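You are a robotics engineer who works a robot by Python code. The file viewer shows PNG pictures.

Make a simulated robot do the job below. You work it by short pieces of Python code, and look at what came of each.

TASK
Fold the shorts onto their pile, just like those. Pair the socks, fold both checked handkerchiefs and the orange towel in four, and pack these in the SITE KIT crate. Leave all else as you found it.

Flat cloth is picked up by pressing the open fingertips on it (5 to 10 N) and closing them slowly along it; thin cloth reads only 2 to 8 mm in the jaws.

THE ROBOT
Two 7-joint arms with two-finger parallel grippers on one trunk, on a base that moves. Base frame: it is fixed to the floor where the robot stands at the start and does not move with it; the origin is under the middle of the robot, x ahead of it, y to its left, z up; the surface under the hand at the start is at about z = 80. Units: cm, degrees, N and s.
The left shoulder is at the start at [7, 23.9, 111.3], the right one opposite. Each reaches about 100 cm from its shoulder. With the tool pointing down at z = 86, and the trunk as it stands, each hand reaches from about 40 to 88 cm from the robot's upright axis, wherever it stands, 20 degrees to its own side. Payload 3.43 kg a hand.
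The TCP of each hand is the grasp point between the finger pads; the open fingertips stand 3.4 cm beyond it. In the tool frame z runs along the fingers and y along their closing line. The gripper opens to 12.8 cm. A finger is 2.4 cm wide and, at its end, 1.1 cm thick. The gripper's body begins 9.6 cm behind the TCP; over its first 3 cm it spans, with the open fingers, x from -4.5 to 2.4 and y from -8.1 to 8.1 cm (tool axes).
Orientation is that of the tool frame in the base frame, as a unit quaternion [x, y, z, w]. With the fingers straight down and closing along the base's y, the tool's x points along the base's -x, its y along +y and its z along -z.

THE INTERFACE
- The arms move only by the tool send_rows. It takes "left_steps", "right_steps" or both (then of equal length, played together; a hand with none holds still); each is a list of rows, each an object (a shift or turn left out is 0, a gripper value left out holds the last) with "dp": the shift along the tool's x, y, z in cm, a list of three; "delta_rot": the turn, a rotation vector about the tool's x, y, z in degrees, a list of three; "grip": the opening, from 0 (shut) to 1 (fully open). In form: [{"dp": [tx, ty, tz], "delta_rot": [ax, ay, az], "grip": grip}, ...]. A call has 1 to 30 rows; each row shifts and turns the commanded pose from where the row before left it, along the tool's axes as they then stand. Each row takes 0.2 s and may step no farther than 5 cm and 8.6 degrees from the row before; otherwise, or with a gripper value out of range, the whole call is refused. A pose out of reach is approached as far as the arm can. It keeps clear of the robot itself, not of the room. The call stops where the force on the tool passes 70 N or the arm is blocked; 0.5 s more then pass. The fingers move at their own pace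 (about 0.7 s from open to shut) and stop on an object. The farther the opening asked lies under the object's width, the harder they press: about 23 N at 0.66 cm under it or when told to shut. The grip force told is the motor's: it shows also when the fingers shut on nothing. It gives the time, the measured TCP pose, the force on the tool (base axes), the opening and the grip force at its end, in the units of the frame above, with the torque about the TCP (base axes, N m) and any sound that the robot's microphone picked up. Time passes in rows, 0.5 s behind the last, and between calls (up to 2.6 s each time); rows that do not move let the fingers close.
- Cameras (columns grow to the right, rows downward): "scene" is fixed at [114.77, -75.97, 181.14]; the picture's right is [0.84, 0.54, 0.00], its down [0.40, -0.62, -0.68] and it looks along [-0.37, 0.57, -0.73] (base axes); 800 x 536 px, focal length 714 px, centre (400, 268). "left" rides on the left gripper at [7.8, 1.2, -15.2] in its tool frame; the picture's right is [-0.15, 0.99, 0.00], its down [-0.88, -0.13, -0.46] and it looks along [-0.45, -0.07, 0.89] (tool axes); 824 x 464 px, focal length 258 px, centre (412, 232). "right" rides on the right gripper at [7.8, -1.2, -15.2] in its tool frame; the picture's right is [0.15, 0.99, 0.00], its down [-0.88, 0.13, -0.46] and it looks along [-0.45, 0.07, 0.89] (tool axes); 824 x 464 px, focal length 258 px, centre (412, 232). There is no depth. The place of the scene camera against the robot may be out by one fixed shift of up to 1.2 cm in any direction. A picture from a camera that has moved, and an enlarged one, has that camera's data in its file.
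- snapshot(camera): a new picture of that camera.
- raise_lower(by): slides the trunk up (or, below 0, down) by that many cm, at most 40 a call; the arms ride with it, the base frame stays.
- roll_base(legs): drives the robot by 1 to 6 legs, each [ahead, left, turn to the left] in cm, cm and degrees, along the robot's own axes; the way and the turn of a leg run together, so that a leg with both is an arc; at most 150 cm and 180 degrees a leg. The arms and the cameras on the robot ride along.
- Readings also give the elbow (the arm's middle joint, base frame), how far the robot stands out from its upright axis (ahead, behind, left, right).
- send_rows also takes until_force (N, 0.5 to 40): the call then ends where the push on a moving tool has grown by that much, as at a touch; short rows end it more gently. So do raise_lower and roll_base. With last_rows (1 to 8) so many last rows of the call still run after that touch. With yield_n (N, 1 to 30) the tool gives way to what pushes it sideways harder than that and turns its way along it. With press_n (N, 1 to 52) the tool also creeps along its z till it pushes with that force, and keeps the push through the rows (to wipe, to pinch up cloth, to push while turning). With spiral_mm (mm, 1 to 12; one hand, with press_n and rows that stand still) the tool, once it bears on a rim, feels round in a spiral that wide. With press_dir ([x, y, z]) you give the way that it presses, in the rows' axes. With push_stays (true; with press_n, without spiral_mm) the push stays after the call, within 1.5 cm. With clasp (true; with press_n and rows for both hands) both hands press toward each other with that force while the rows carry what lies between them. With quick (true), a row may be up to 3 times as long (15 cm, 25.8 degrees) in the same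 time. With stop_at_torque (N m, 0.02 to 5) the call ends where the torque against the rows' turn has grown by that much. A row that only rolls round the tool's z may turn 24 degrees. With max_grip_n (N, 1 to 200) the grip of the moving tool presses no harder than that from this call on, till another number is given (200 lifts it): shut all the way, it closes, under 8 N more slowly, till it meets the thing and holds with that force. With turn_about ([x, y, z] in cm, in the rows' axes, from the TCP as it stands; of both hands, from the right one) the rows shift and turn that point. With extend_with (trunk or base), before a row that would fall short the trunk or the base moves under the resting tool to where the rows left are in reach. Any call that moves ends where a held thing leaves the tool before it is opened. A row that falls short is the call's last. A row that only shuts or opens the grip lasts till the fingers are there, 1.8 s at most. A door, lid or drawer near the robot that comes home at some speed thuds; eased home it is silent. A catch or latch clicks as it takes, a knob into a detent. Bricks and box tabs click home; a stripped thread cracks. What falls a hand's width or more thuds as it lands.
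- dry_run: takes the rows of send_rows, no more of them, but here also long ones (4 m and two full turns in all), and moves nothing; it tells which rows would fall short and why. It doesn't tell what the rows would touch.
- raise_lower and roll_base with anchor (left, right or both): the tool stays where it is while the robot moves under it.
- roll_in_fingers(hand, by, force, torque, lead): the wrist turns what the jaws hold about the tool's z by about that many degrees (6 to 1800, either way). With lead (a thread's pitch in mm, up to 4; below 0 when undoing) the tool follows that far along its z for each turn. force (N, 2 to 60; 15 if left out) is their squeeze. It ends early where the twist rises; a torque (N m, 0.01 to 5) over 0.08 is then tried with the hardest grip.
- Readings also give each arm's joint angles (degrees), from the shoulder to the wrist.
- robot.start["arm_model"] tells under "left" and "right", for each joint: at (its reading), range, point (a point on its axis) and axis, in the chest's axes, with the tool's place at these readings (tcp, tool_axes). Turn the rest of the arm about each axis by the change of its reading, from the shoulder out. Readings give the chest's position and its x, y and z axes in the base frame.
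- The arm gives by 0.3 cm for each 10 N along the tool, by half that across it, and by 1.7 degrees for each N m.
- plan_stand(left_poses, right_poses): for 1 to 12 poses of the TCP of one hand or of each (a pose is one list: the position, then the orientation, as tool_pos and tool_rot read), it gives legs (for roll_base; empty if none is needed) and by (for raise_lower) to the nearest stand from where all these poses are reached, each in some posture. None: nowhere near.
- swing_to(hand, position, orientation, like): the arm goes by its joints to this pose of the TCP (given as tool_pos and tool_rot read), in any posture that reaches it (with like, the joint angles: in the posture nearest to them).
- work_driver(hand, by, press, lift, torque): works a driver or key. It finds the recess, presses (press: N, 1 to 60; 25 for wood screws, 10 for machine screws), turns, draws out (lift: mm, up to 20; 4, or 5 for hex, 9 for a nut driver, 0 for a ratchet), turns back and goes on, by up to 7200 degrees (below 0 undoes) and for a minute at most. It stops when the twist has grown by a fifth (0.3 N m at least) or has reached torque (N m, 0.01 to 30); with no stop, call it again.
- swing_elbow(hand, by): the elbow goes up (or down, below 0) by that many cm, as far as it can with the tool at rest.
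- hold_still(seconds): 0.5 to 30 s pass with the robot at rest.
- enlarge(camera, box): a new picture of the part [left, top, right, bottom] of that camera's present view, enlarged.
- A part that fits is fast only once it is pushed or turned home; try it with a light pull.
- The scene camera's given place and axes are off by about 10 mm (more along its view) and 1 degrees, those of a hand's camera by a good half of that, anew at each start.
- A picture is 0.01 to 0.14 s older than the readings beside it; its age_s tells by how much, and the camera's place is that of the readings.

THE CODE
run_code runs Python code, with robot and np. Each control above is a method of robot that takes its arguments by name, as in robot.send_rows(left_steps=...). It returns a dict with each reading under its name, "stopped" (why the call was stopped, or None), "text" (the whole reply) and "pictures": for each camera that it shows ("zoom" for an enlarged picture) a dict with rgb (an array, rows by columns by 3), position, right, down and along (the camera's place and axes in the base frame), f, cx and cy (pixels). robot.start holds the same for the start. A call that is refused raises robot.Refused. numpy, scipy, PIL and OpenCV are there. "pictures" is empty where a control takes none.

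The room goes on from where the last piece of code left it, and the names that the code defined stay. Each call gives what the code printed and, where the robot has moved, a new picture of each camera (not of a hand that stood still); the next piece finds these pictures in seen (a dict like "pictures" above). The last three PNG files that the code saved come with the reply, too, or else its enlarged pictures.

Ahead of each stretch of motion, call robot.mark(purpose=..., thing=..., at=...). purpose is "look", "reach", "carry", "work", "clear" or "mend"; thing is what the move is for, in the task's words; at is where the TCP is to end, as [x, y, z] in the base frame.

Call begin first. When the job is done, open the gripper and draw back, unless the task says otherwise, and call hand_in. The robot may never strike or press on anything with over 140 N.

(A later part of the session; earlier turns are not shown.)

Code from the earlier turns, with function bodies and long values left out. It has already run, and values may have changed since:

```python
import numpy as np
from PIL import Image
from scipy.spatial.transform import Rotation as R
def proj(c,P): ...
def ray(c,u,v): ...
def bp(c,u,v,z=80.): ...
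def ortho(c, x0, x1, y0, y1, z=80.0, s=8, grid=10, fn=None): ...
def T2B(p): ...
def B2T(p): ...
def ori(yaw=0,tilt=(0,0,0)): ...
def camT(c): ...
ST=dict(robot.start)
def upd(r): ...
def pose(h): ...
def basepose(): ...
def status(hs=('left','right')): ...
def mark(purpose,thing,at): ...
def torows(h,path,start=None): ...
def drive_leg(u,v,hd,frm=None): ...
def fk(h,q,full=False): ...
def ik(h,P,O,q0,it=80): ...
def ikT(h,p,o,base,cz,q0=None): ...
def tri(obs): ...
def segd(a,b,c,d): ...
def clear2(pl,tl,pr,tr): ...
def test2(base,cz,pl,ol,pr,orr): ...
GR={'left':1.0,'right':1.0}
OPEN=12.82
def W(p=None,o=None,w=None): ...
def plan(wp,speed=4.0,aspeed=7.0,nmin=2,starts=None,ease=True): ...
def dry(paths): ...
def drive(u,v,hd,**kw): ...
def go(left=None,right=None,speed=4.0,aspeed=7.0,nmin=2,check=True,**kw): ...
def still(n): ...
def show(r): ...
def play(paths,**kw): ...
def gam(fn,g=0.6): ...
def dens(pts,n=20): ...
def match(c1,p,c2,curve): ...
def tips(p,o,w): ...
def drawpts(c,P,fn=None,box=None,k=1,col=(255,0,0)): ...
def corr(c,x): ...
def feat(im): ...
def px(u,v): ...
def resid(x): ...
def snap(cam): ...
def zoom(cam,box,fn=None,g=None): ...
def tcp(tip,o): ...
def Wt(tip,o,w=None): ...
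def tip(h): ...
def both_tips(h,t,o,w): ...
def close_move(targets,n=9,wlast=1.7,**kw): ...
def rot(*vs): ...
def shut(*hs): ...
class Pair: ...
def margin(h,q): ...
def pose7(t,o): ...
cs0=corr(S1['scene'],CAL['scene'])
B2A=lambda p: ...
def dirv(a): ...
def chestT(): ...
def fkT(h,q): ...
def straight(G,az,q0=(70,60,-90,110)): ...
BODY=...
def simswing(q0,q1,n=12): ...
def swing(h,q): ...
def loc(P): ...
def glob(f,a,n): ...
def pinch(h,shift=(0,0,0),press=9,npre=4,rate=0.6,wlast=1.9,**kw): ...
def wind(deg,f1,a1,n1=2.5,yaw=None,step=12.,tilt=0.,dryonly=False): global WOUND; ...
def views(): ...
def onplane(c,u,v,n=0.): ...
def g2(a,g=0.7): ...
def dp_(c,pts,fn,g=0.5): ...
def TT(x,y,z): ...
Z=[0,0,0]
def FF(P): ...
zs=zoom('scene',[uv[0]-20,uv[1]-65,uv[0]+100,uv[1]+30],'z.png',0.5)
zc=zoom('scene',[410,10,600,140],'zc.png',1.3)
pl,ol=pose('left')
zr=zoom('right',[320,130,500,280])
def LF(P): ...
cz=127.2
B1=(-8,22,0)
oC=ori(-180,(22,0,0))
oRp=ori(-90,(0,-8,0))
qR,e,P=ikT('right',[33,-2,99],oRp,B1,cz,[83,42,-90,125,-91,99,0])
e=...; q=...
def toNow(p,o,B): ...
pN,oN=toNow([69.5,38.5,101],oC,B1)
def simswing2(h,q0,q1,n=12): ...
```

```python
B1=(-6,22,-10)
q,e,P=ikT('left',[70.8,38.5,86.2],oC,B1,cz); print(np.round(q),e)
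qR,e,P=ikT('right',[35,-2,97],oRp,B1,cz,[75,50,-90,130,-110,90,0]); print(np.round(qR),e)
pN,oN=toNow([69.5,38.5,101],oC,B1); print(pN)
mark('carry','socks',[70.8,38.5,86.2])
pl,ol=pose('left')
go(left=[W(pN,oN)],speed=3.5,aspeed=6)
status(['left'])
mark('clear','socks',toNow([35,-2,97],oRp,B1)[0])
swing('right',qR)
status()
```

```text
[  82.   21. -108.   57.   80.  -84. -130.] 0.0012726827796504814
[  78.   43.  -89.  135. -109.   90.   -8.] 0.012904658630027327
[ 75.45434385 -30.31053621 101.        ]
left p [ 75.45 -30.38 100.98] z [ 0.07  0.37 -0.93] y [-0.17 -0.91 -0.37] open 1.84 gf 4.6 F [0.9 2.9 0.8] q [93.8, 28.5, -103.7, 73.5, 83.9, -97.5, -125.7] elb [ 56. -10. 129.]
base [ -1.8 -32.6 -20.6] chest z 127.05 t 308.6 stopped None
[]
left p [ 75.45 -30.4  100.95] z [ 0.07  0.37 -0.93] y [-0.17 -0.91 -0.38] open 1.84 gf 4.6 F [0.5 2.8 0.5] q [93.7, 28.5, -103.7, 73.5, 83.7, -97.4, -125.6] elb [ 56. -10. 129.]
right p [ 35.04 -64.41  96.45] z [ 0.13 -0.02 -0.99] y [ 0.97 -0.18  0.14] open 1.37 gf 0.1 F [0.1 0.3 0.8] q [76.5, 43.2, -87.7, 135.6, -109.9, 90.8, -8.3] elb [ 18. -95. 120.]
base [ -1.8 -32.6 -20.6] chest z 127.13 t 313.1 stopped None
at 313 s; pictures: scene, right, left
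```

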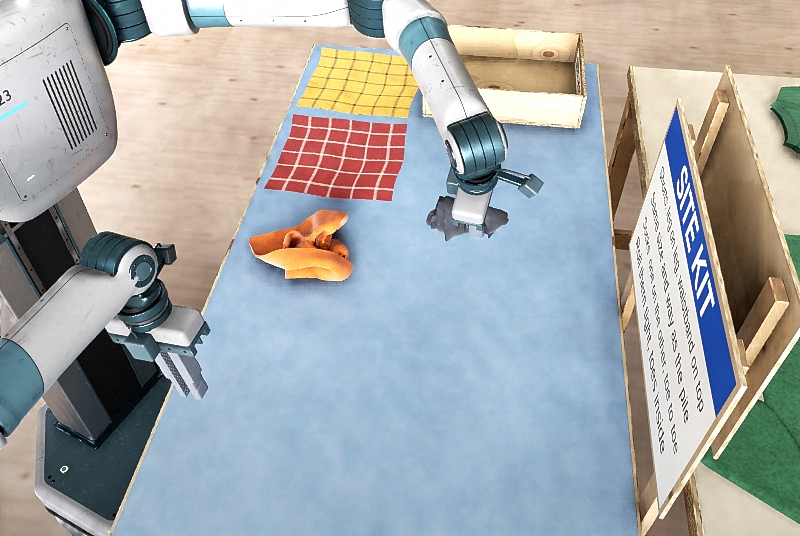

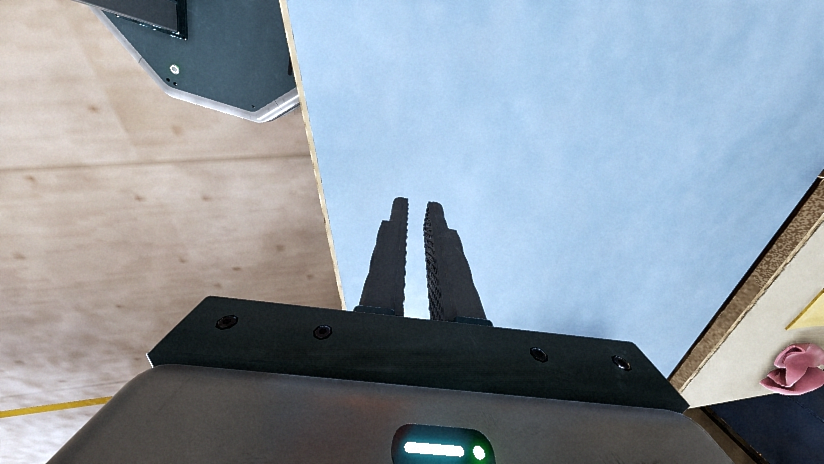

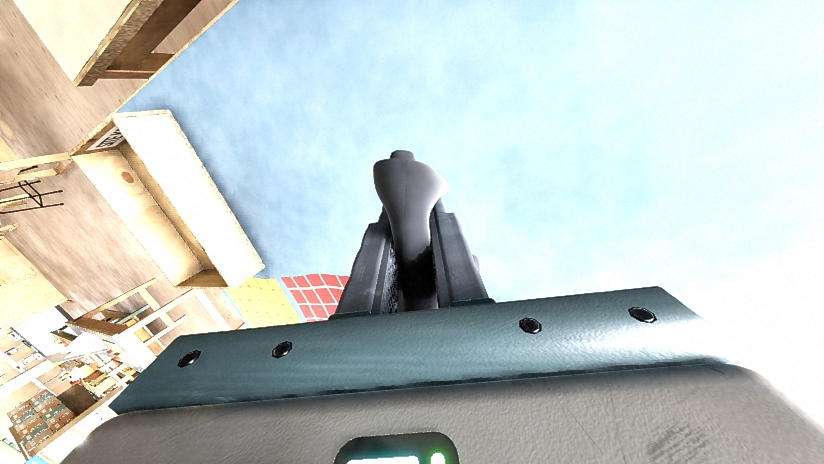

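```python
pl,ol=pose('left')
zs=zoom('scene',[405,160,535,260])
pts=[('%g'%a,pl+ol.apply([a,0,3])) for a in range(-9,7,2)]+[('',pl+ol.apply([a,0,5])) for a in range(-9,7,2)]
dp_(zs,pts,'z.png',0.6)
mark('carry','socks',[70.8,38.5,86.2])
drive(*B1)
status()
```

```text
left p [ 68.91  38.45 100.96] z [-0.    0.38 -0.93] y [ 0.   -0.93 -0.38] open 1.84 gf 3.6 F [-0.2  3.2  0.7] q [93.7, 28.5, -103.7, 73.6, 83.7, -97.4, -125.6] elb [ 46.  54. 129.]
right p [35.61 -2.57 96.46] z [ 0.14  0.   -0.99] y [0.99 0.01 0.14] open 1.37 gf 0.1 F [-1.1  0.2  0.4] q [76.5, 43.1, -87.7, 135.6, -109.9, 90.9, -8.2] elb [ 24. -36. 120.]
base [-6.5 21.2 -9.7] chest z 127.13 t 317.5 stopped None
at 318 s; pictures: scene, right, left, z.png
```

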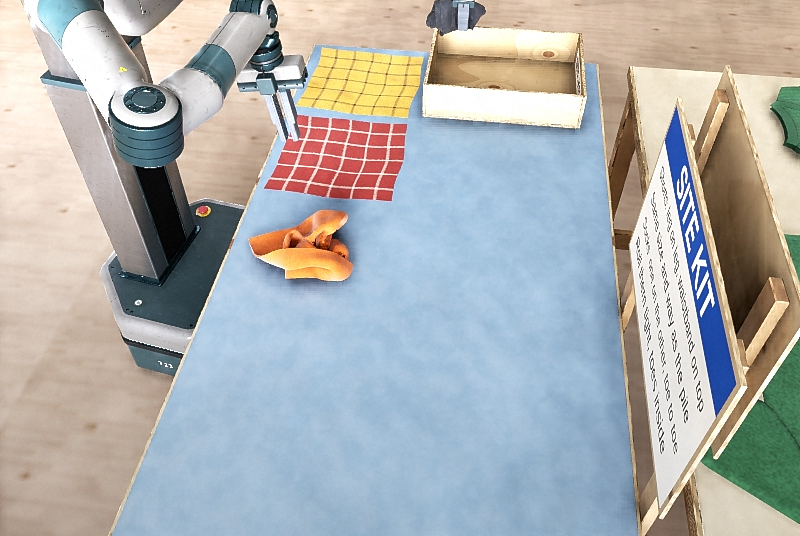

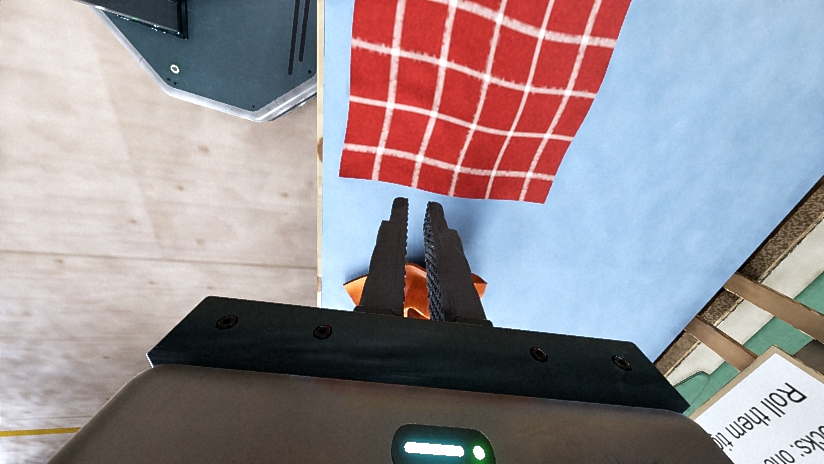

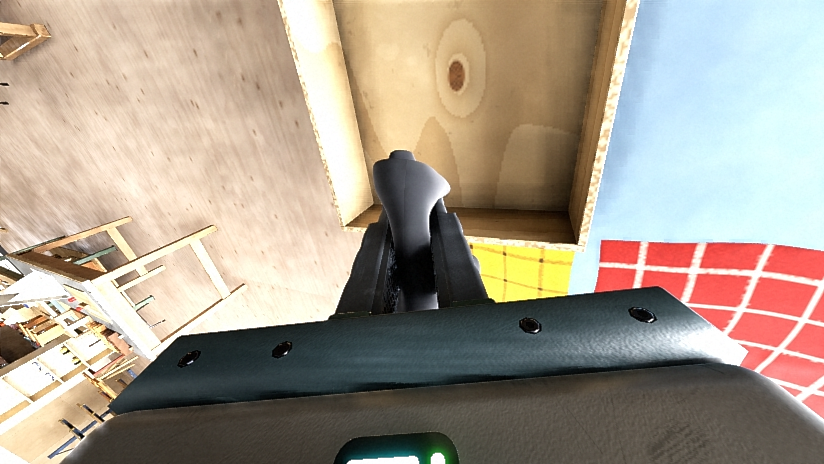

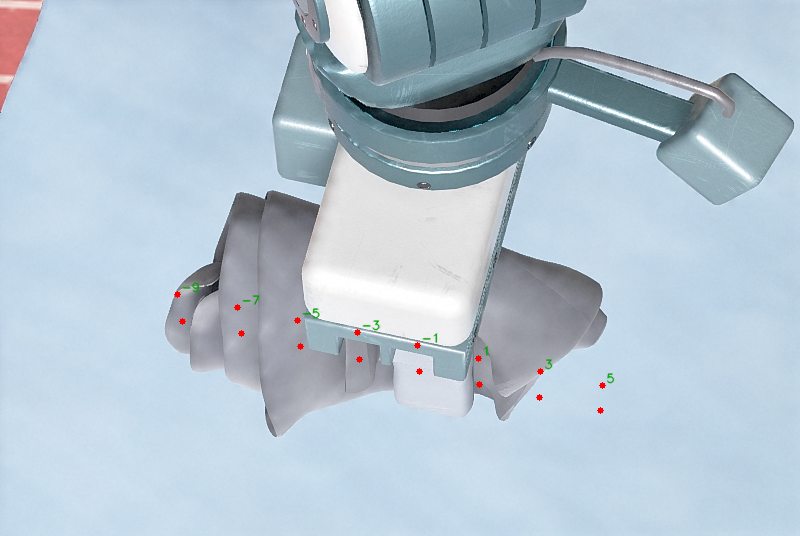

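```python
cl=seen_l=snap('left'); cs=snap('scene')
print('rim near-right outer',bp(cl,587,249,89.2).round(1),'inner',bp(cl,579,244,89.2).round(1),'near-left inner',bp(cl,347,226,89.2).round(1))
print('floor near-right',bp(cl,569,211,80.9).round(1))
print(tri([(cl,587,249),(zc,62,305)]), tri([(cl,343,227),(zc,113,58)]))
pl,ol=pose('left')
zs=zoom('scene',[405,0,515,74])
pts=[('%g'%a,pl+ol.apply([a,0,3])) for a in range(-9,7,2)]+[('',pl+ol.apply([a,0,5])) for a in range(-9,7,2)]
dp_(zs,pts,'z.png',0.6)
```

```text
rim near-right outer [61.4 26.2 89.2] inner [61.9 26.9 89.2] near-left inner [62.3 54.  89.2]
floor near-right [61.7 26.9 80.9]
(array([61.02, 26.26, 89.43]), [0.44, 0.44]) (array([61.34, 55.63, 88.73]), [0.51, 0.51])
at 318 s; pictures: z.png
```

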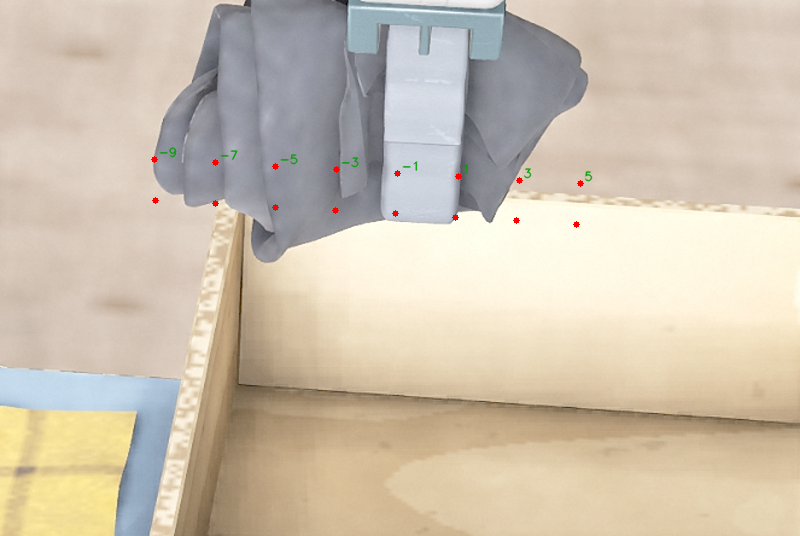

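```python
mark('carry','socks',[71.8,38.5,86.0])
go(left=[W([71.9,38.5,94],oC),W([71.9,38.5,86.0],oC)],speed=2.5)
status(['left'])
GR['left']=1.84/OPEN
r=upd(robot.send_rows(left_steps=[{'dp':Z,'grip':w/OPEN} for w in (2.6,3.3,4.0,4.6)]+still(1))); GR['left']=4.6/OPEN; show(r); status(['left'])
zs=zoom('scene',[410,40,520,114],'z.png',0.6)
zl=zoom('left',[270,90,560,320],'zl.png',0.5)
```

```text
left p [71.89 38.37 85.98] z [-0.01  0.38 -0.93] y [ 0.   -0.93 -0.38] open 1.84 gf 4.3 F [0.1 3.3 0.9] q [80.8, 21.4, -105.6, 55.5, 78.1, -85.6, -132.0] elb [ 47.  49. 120.]
base [-6.5 21.2 -9.7] chest z 127.23 t 319.6 stopped None
left p [71.9  38.41 86.02] z [ 0.    0.37 -0.93] y [ 0.   -0.93 -0.37] open 4.57 gf 0.1 F [-0.4  3.   1.1] q [80.8, 21.8, -105.4, 56.2, 77.9, -85.2, -131.6] elb [ 47.  50. 120.]
base [-6.5 21.2 -9.7] chest z 127.23 t 325.8 stopped None
at 326 s; pictures: scene, left, z.png, zl.png
```

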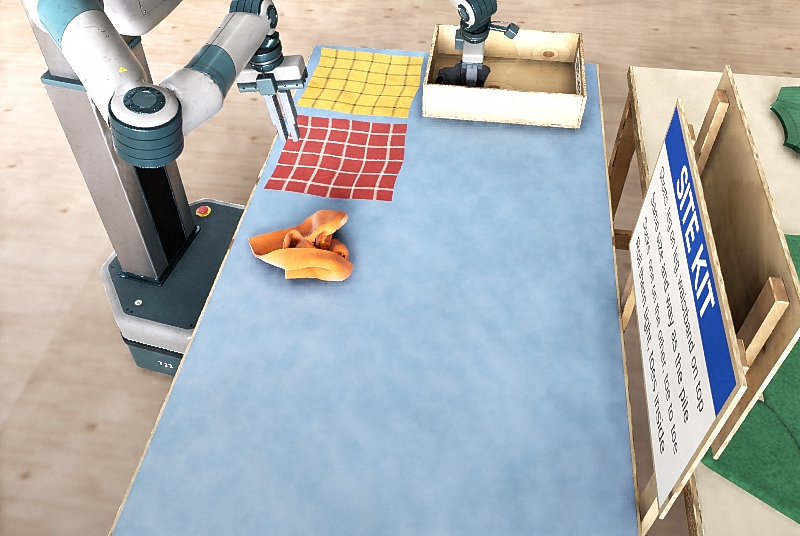

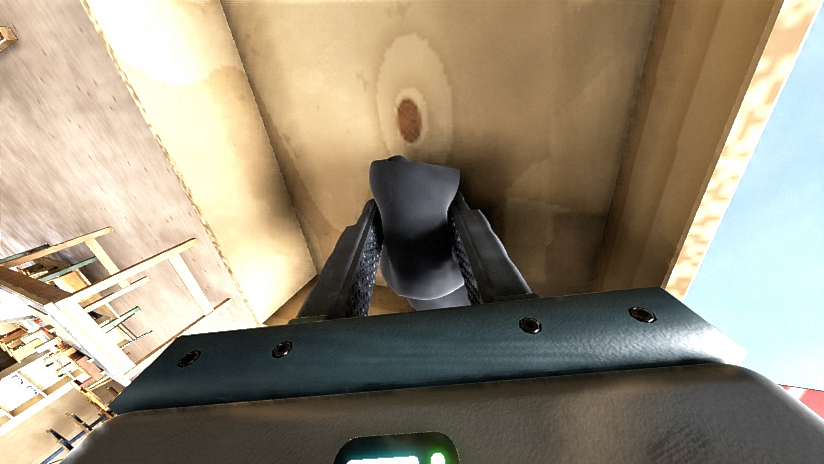

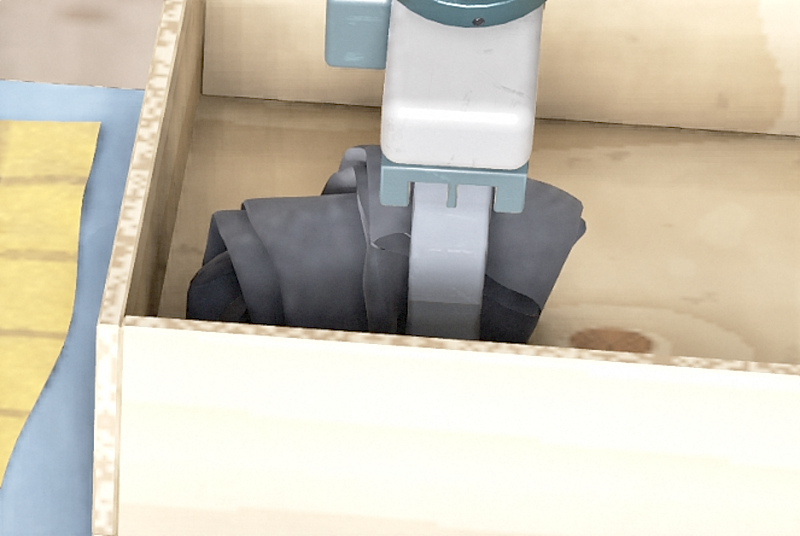

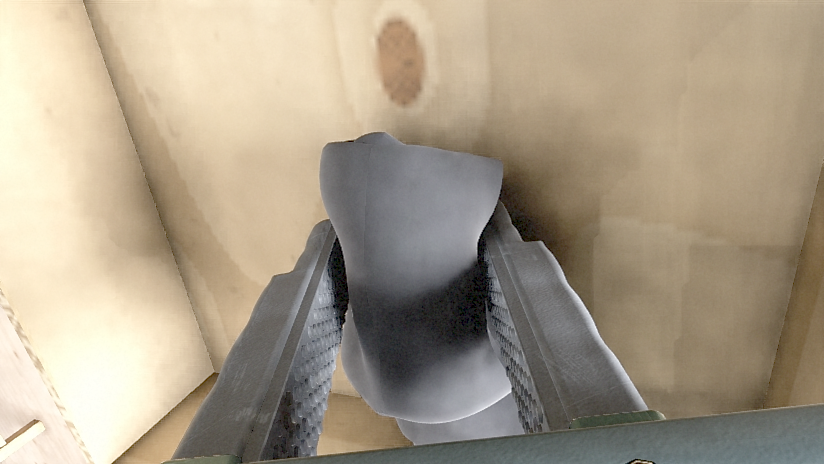

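```python
mark('work','socks',[66.5,38.5,86.0])
go(left=[W([71.0,38.5,86.0],oC,5.3),W([67.8,38.5,86.0],oC,5.3)],speed=0.5,until_force=4)
status(['left'])
zs=zoom('scene',[410,40,520,114],'z.png',0.6)
zl=zoom('left',[270,90,560,320],'zl.png',0.5)
```

```text
left p [67.76 38.48 85.99] z [ 0.    0.38 -0.93] y [-0.   -0.93 -0.38] open 5.26 gf 0.1 F [0.8 0.2 0.3] q [82.0, 26.2, -107.1, 69.4, 77.2, -86.4, -123.4] elb [ 46.  53. 121.]
base [-6.5 21.2 -9.7] chest z 127.07 t 328.4 stopped None
at 328 s; pictures: scene, left, z.png, zl.png
```

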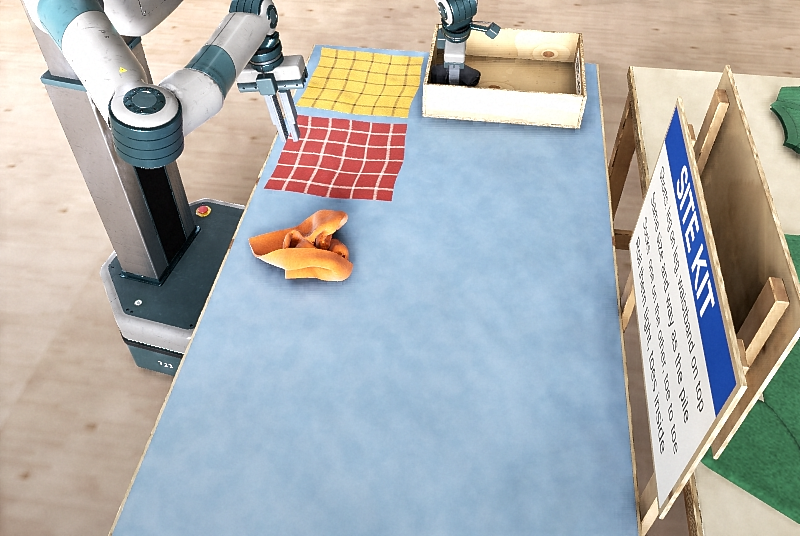

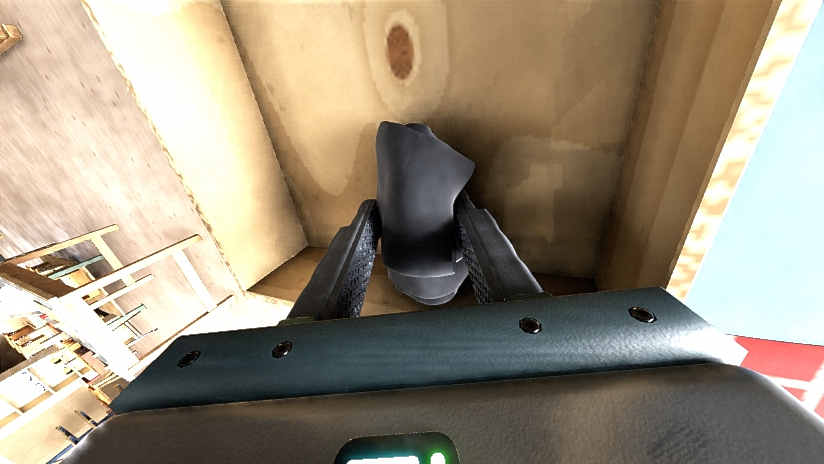

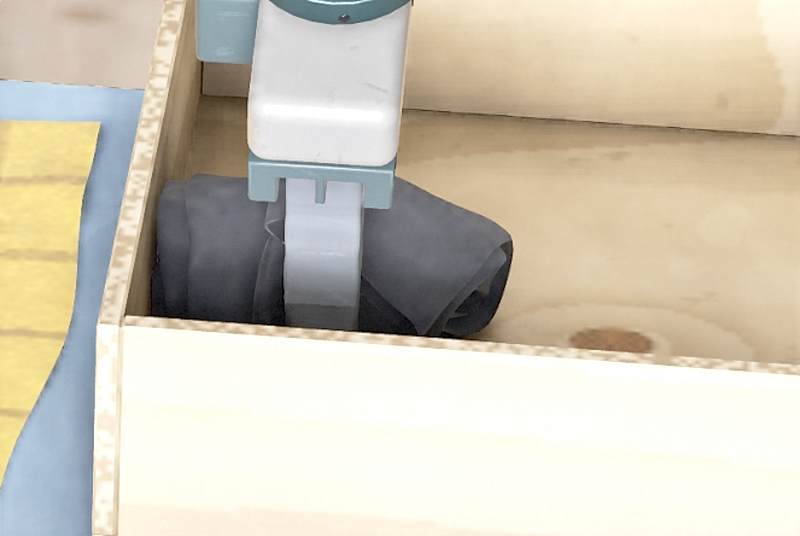

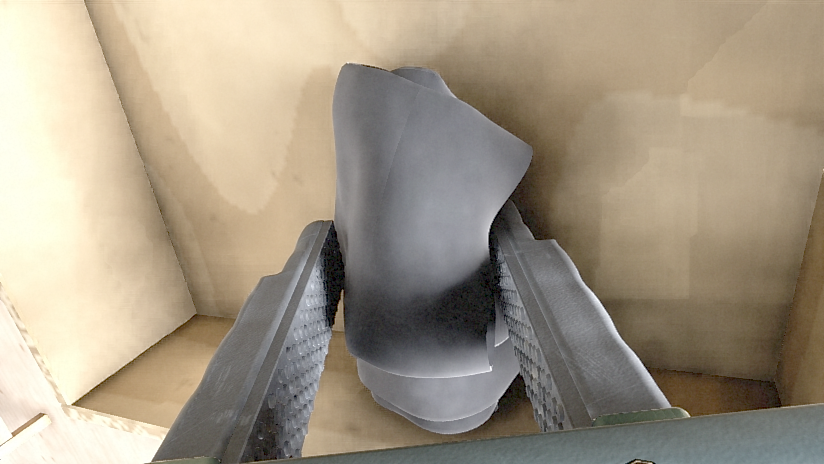

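```python
pl,ol=pose('left'); zL=ol.apply([0,0,1])
oV=ori(-180,(0,0,0))
mark('clear','socks',[76,38.5,93])
go(left=[W(pl+[0,0,0.3],oC,7.0),W(pl+[0,-0.2,0.8],oC,7.6),W(pl-zL*5.5+[0.5,0,0.5],ori(-180,(15,0,0)),7.6),W([75,38,93.5],oV,7.0)],speed=1.2,aspeed=4,max_grip_n=200)
status(['left'])
zs=zoom('scene',[410,40,520,114],'z.png',0.6)
zl=zoom('left',[270,130,560,360],'zl.png',0.5)
```

```text
left p [75.01 38.06 93.44] z [-0.01 -0.   -1.  ] y [-0. -1.  0.] open 6.95 gf 0.2 F [ 1.1 -0.2  0.2] q [84.1, 29.5, -94.8, 55.8, 90.2, -80.8, -143.8] elb [ 46.  55. 123.]
base [-6.5 21.2 -9.7] chest z 127.08 t 331.6 stopped None
at 332 s; pictures: scene, left, z.png, zl.png
```

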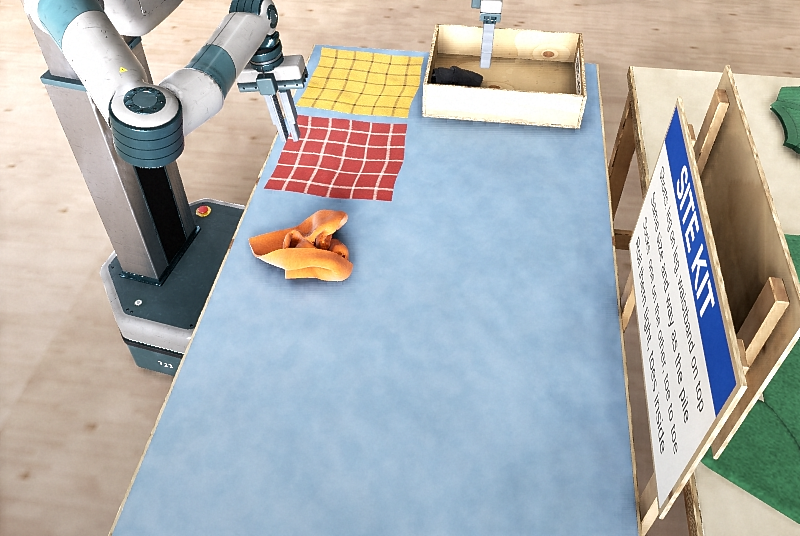

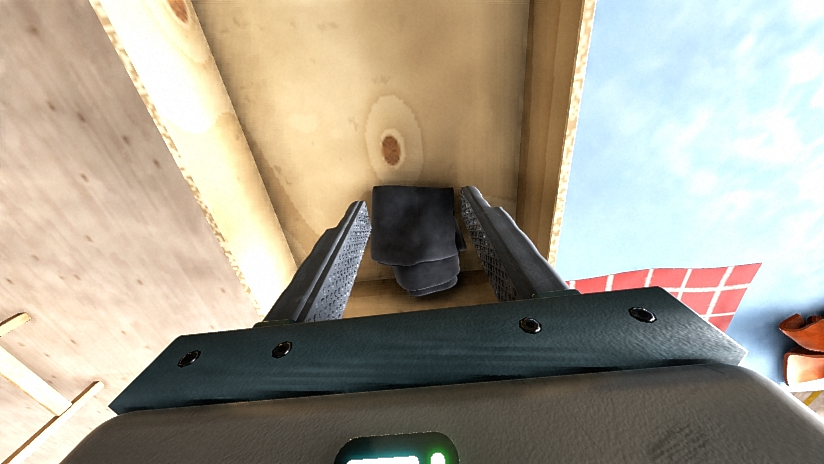

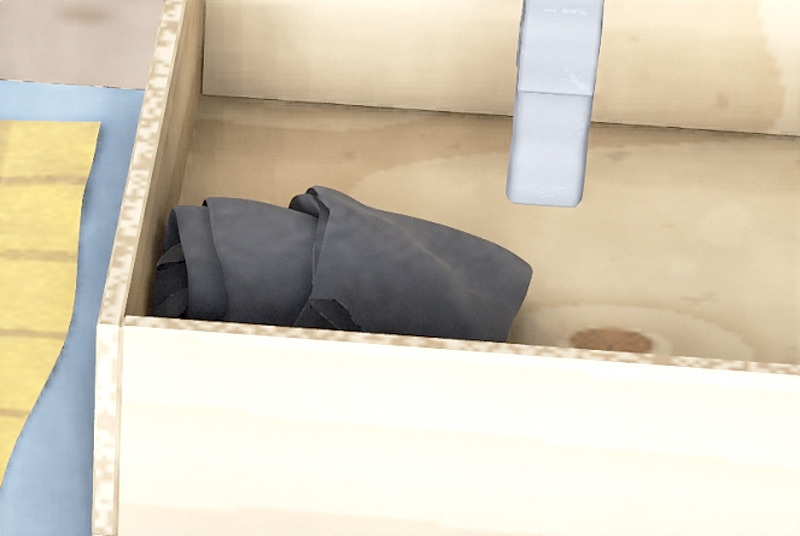

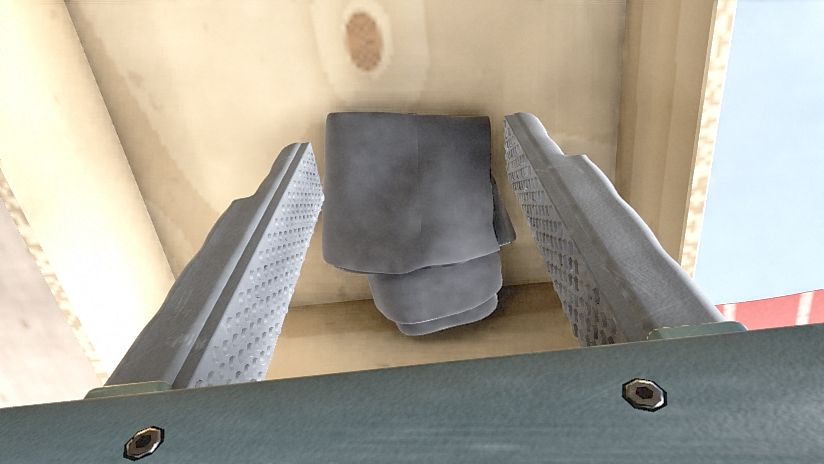

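```python
cl=snap('left')
for z_ in (83,84.5):
    print(z_,[bp(zl,*p,z_).round(1) for p in [(327,113),(490,116),(324,260),(500,248),(370,275),(502,275),(410,335)]])
print(tri([(zs,533,267),(zl,420,114)]),tri([(zs,325,190),(zl,380,274)]))
a=ortho(cl,58,84,24,52,84,20,5); b=ortho(zs,58,84,24,52,84,20,5)
Image.fromarray(g2(np.hstack([a,b]),0.6)).save('o.png')
```

```text
83 [array([75.3, 42.2, 83. ]), array([74. , 34.1, 83. ]), array([66.7, 44.2, 83. ]), array([66.1, 34. , 83. ]), array([65.3, 41.7, 83. ]), array([64.2, 34. , 83. ]), array([60.4, 40. , 83. ])]
84.5 [array([75.7, 41.9, 84.5]), array([74.5, 34.2, 84.5]), array([67.6, 43.8, 84.5]), array([67. , 34.2, 84.5]), array([66.3, 41.4, 84.5]), array([65.3, 34.2, 84.5]), array([61.7, 39.8, 84.5])]
(array([74.96, 37.56, 85.41]), [0.34, 0.34]) (array([67.3 , 40.65, 86.1 ]), [0.05, 0.05])
at 332 s; pictures: o.png
```

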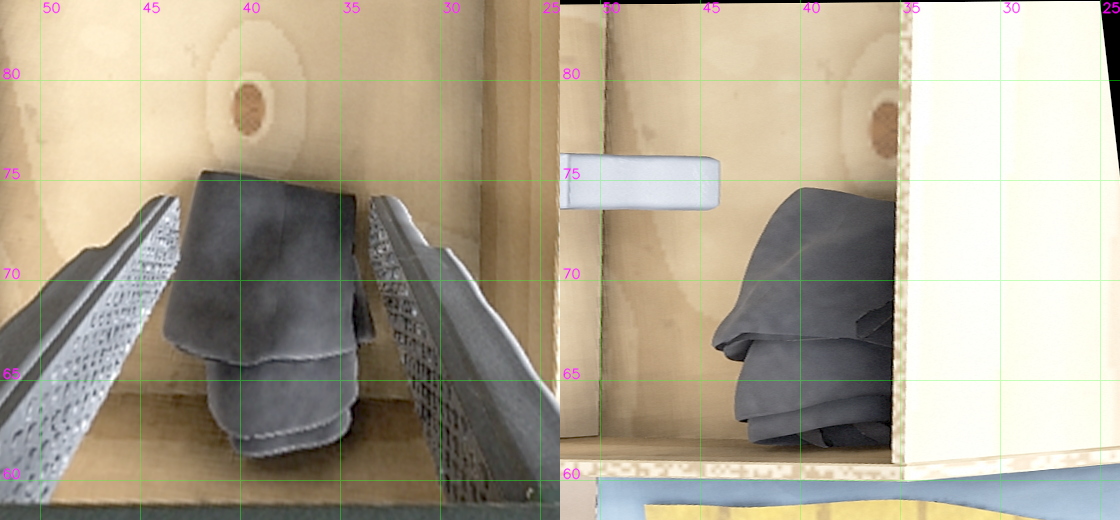

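```python
oP=ori(-184)
mark('work','socks',[72.3,38.4,84.8])
go(left=[W([77.3,38.2,90],oP,3.0),W([77.3,38.2,84.75],oP,2.6)],speed=1.8)
go(left=[W([72.6,38.3,84.75],oV,2.6)],speed=0.5,until_force=4)
status(['left'])
zs=zoom('scene',[410,40,520,114],'z.png',0.6)
zl=zoom('left',[270,130,560,360],'zl.png',0.5)
```

```text
left p [72.56 38.37 84.75] z [ 0.01  0.   -1.  ] y [-0.01 -1.   -0.  ] open 2.56 gf 0.2 F [0.2 0.4 0.5] q [77.4, 30.9, -96.3, 59.4, 86.5, -72.9, -141.0] elb [ 45.  56. 118.]
base [-6.5 21.2 -9.7] chest z 127.13 t 337.6 stopped None
at 338 s; pictures: scene, left, z.png, zl.png
```

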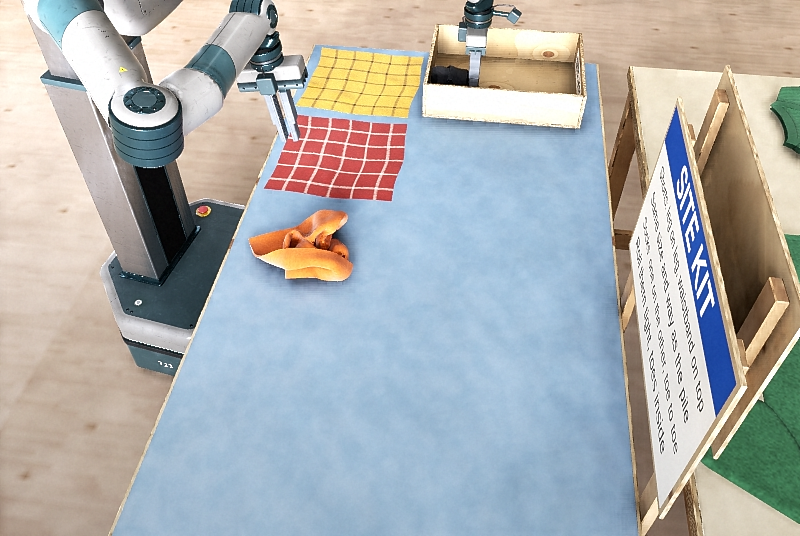

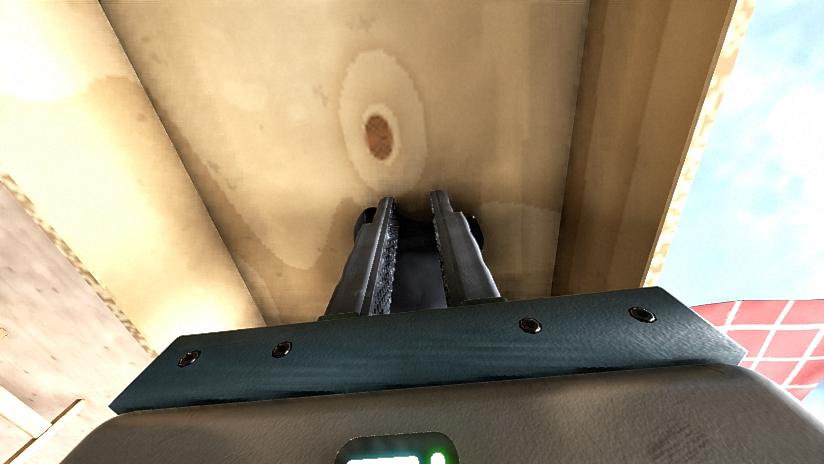

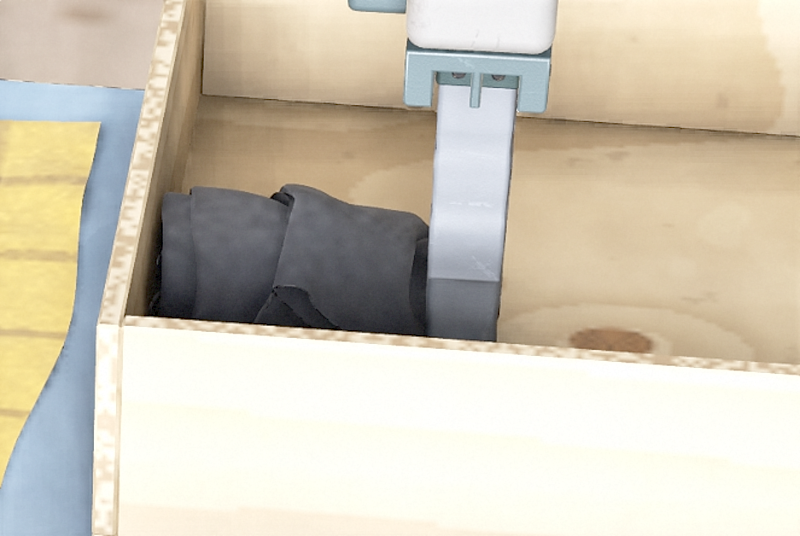

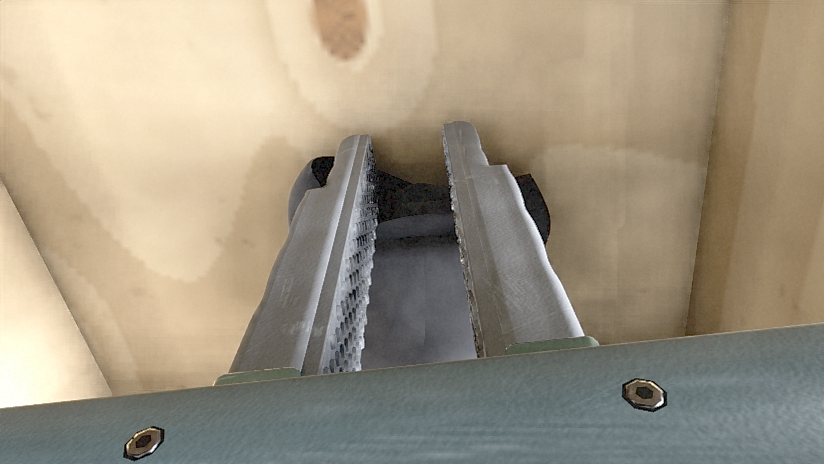

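```python
mark('clear','socks',[76,38,94])
go(left=[W([75.3,38.3,85.3],oV),W([76.5,38.0,88.5],oV,4),W([76,37.5,94],oV,7)],speed=1.6)
status(['left'])
zs=zoom('scene',[410,40,520,114],'z.png',0.6)
zl=zoom('left',[310,150,520,330],'zl.png',0.5)
```

```text
left p [76.05 37.44 93.89] z [ 0.  0. -1.] y [ 0. -1.  0.] open 6.95 gf 0.1 F [ 0.4 -0.1  0.3] q [84.2, 27.5, -94.4, 52.2, 90.2, -81.0, -145.2] elb [ 46.  54. 123.]
base [-6.5 21.2 -9.7] chest z 127.17 t 339.8 stopped None
at 340 s; pictures: scene, left, z.png, zl.png
```

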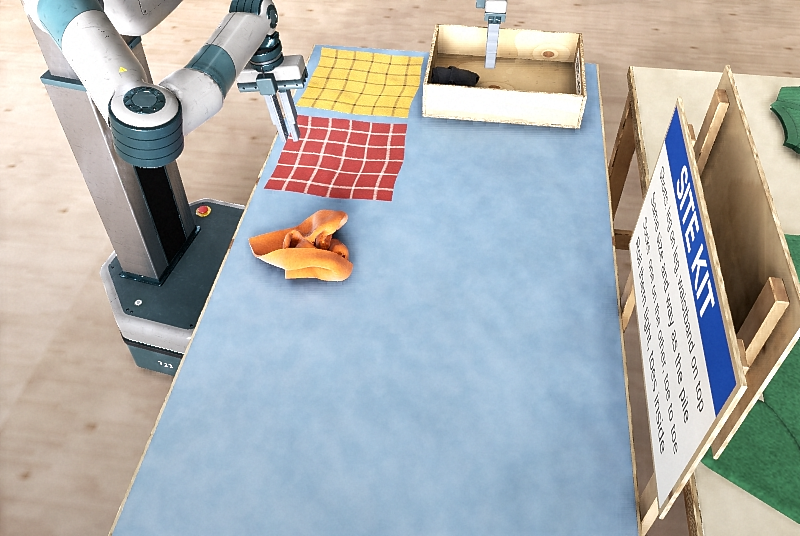

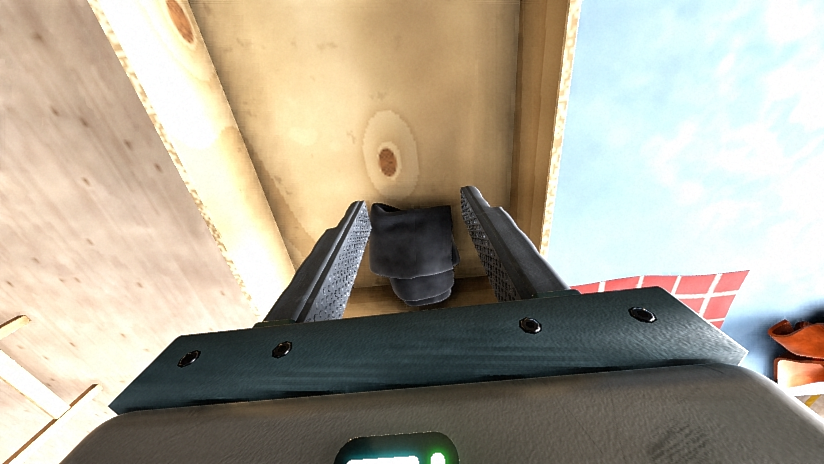

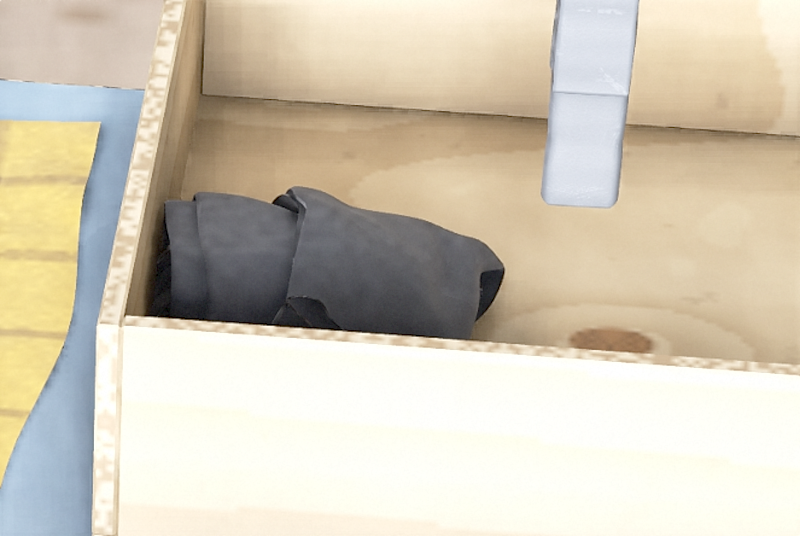

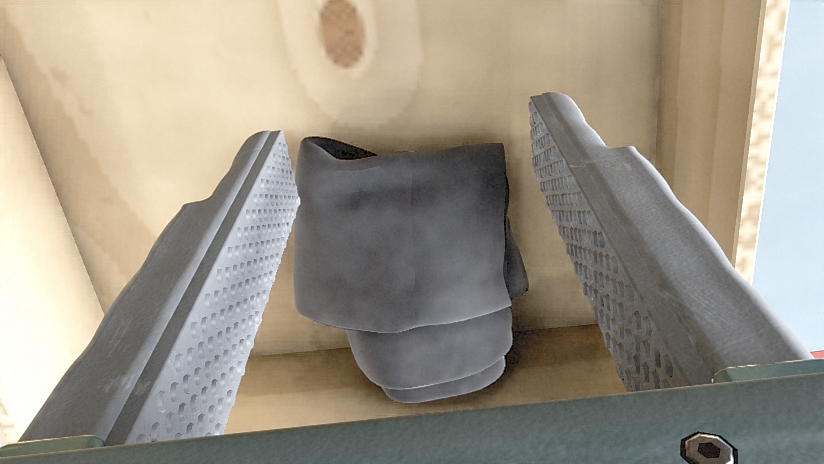

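```python
mark('carry','socks',[68.5,37.2,86.2])
go(left=[W([70.5,45.5,92],oV,1.5),W([68.6,46.8,88],oV,0.3),W([68.5,46.6,84.9],oV,0.3)],speed=2.5)
go(left=[W([68.5,43.5,84.9],oV),W([68.4,37.2,86.2],oV)],speed=0.6,until_force=3.5)
status(['left'])
zs=zoom('scene',[410,40,520,114],'z.png',0.6)
zl=zoom('left',[330,130,600,330],'zl.png',0.5)
```

```text
left p [68.38 37.16 86.24] z [ 0.  0. -1.] y [ 0. -1. -0.] open 0.22 gf 0.0 F [ 0.4  0.8 -0.2] q [78.3, 35.2, -96.3, 72.8, 84.2, -74.6, -131.2] elb [ 44.  59. 119.]
base [-6.5 21.2 -9.7] chest z 127.11 t 346.9 stopped None
at 347 s; pictures: scene, left, z.png, zl.png
```

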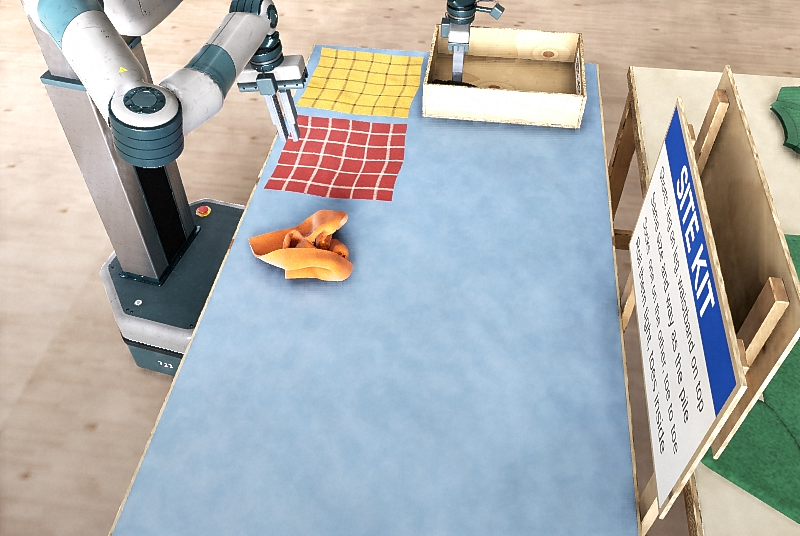

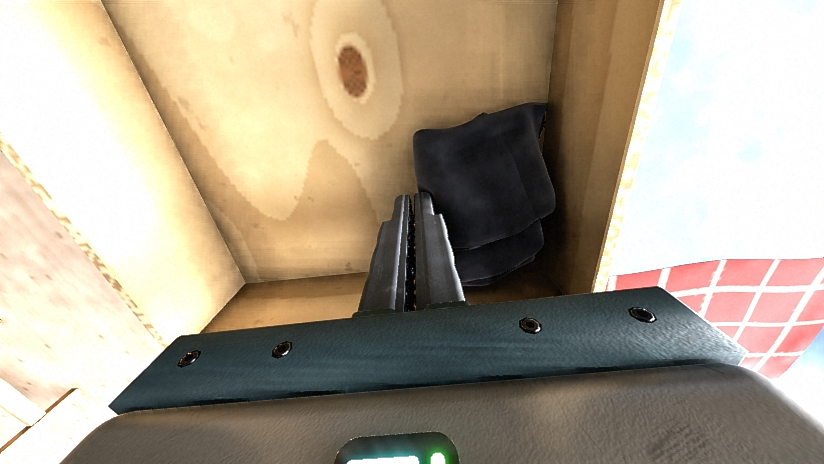

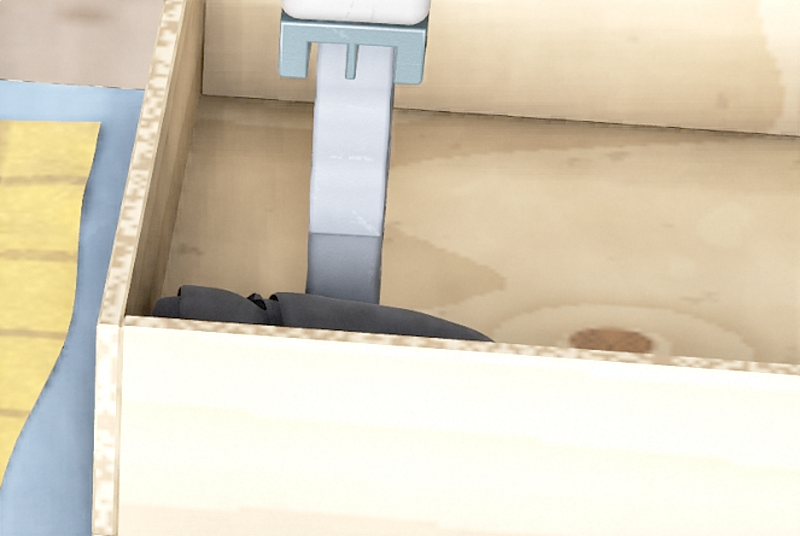

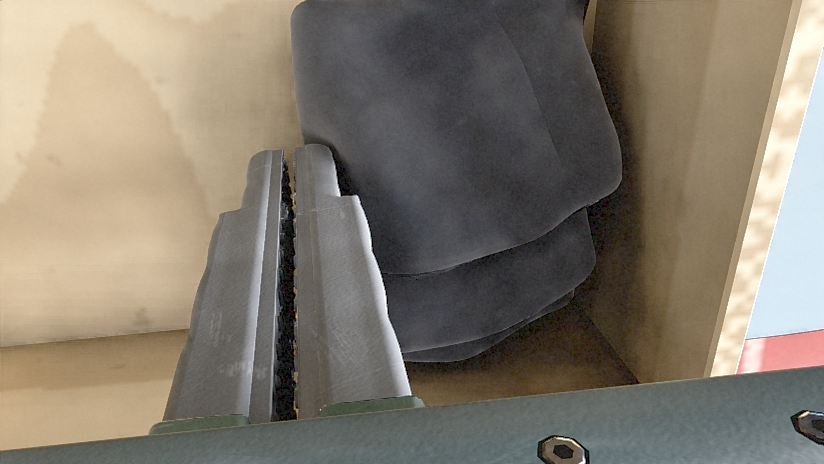

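```python
oLp=ori(-90,(0,-6,0)); oRp=ori(-90,(0,-6,0))
mark('clear','socks',[66,38,96])
go(left=[W([68.4,38.8,86.6],oV),W([69,38.8,91],oV),W([68,36,97],ori(-170),3)],speed=2.0)
zl=zoom('left',[340,130,600,330],'zl.png',0.5)
cl=snap('left'); cr=snap('right'); cs=snap('scene')
a=ortho(cl,56,84,22,52,84,16,5); Image.fromarray(g2(a,0.55)).save('o1.png')
a=ortho(cr,24,62,-10,28,80.3,14,5); b=ortho(cs0,24,62,-10,28,80.3,14,5)
Image.fromarray(np.hstack([a,b])).save('o.png')
```

```text
at 349 s; pictures: scene, left, zl.png, o1.png, o.png
```

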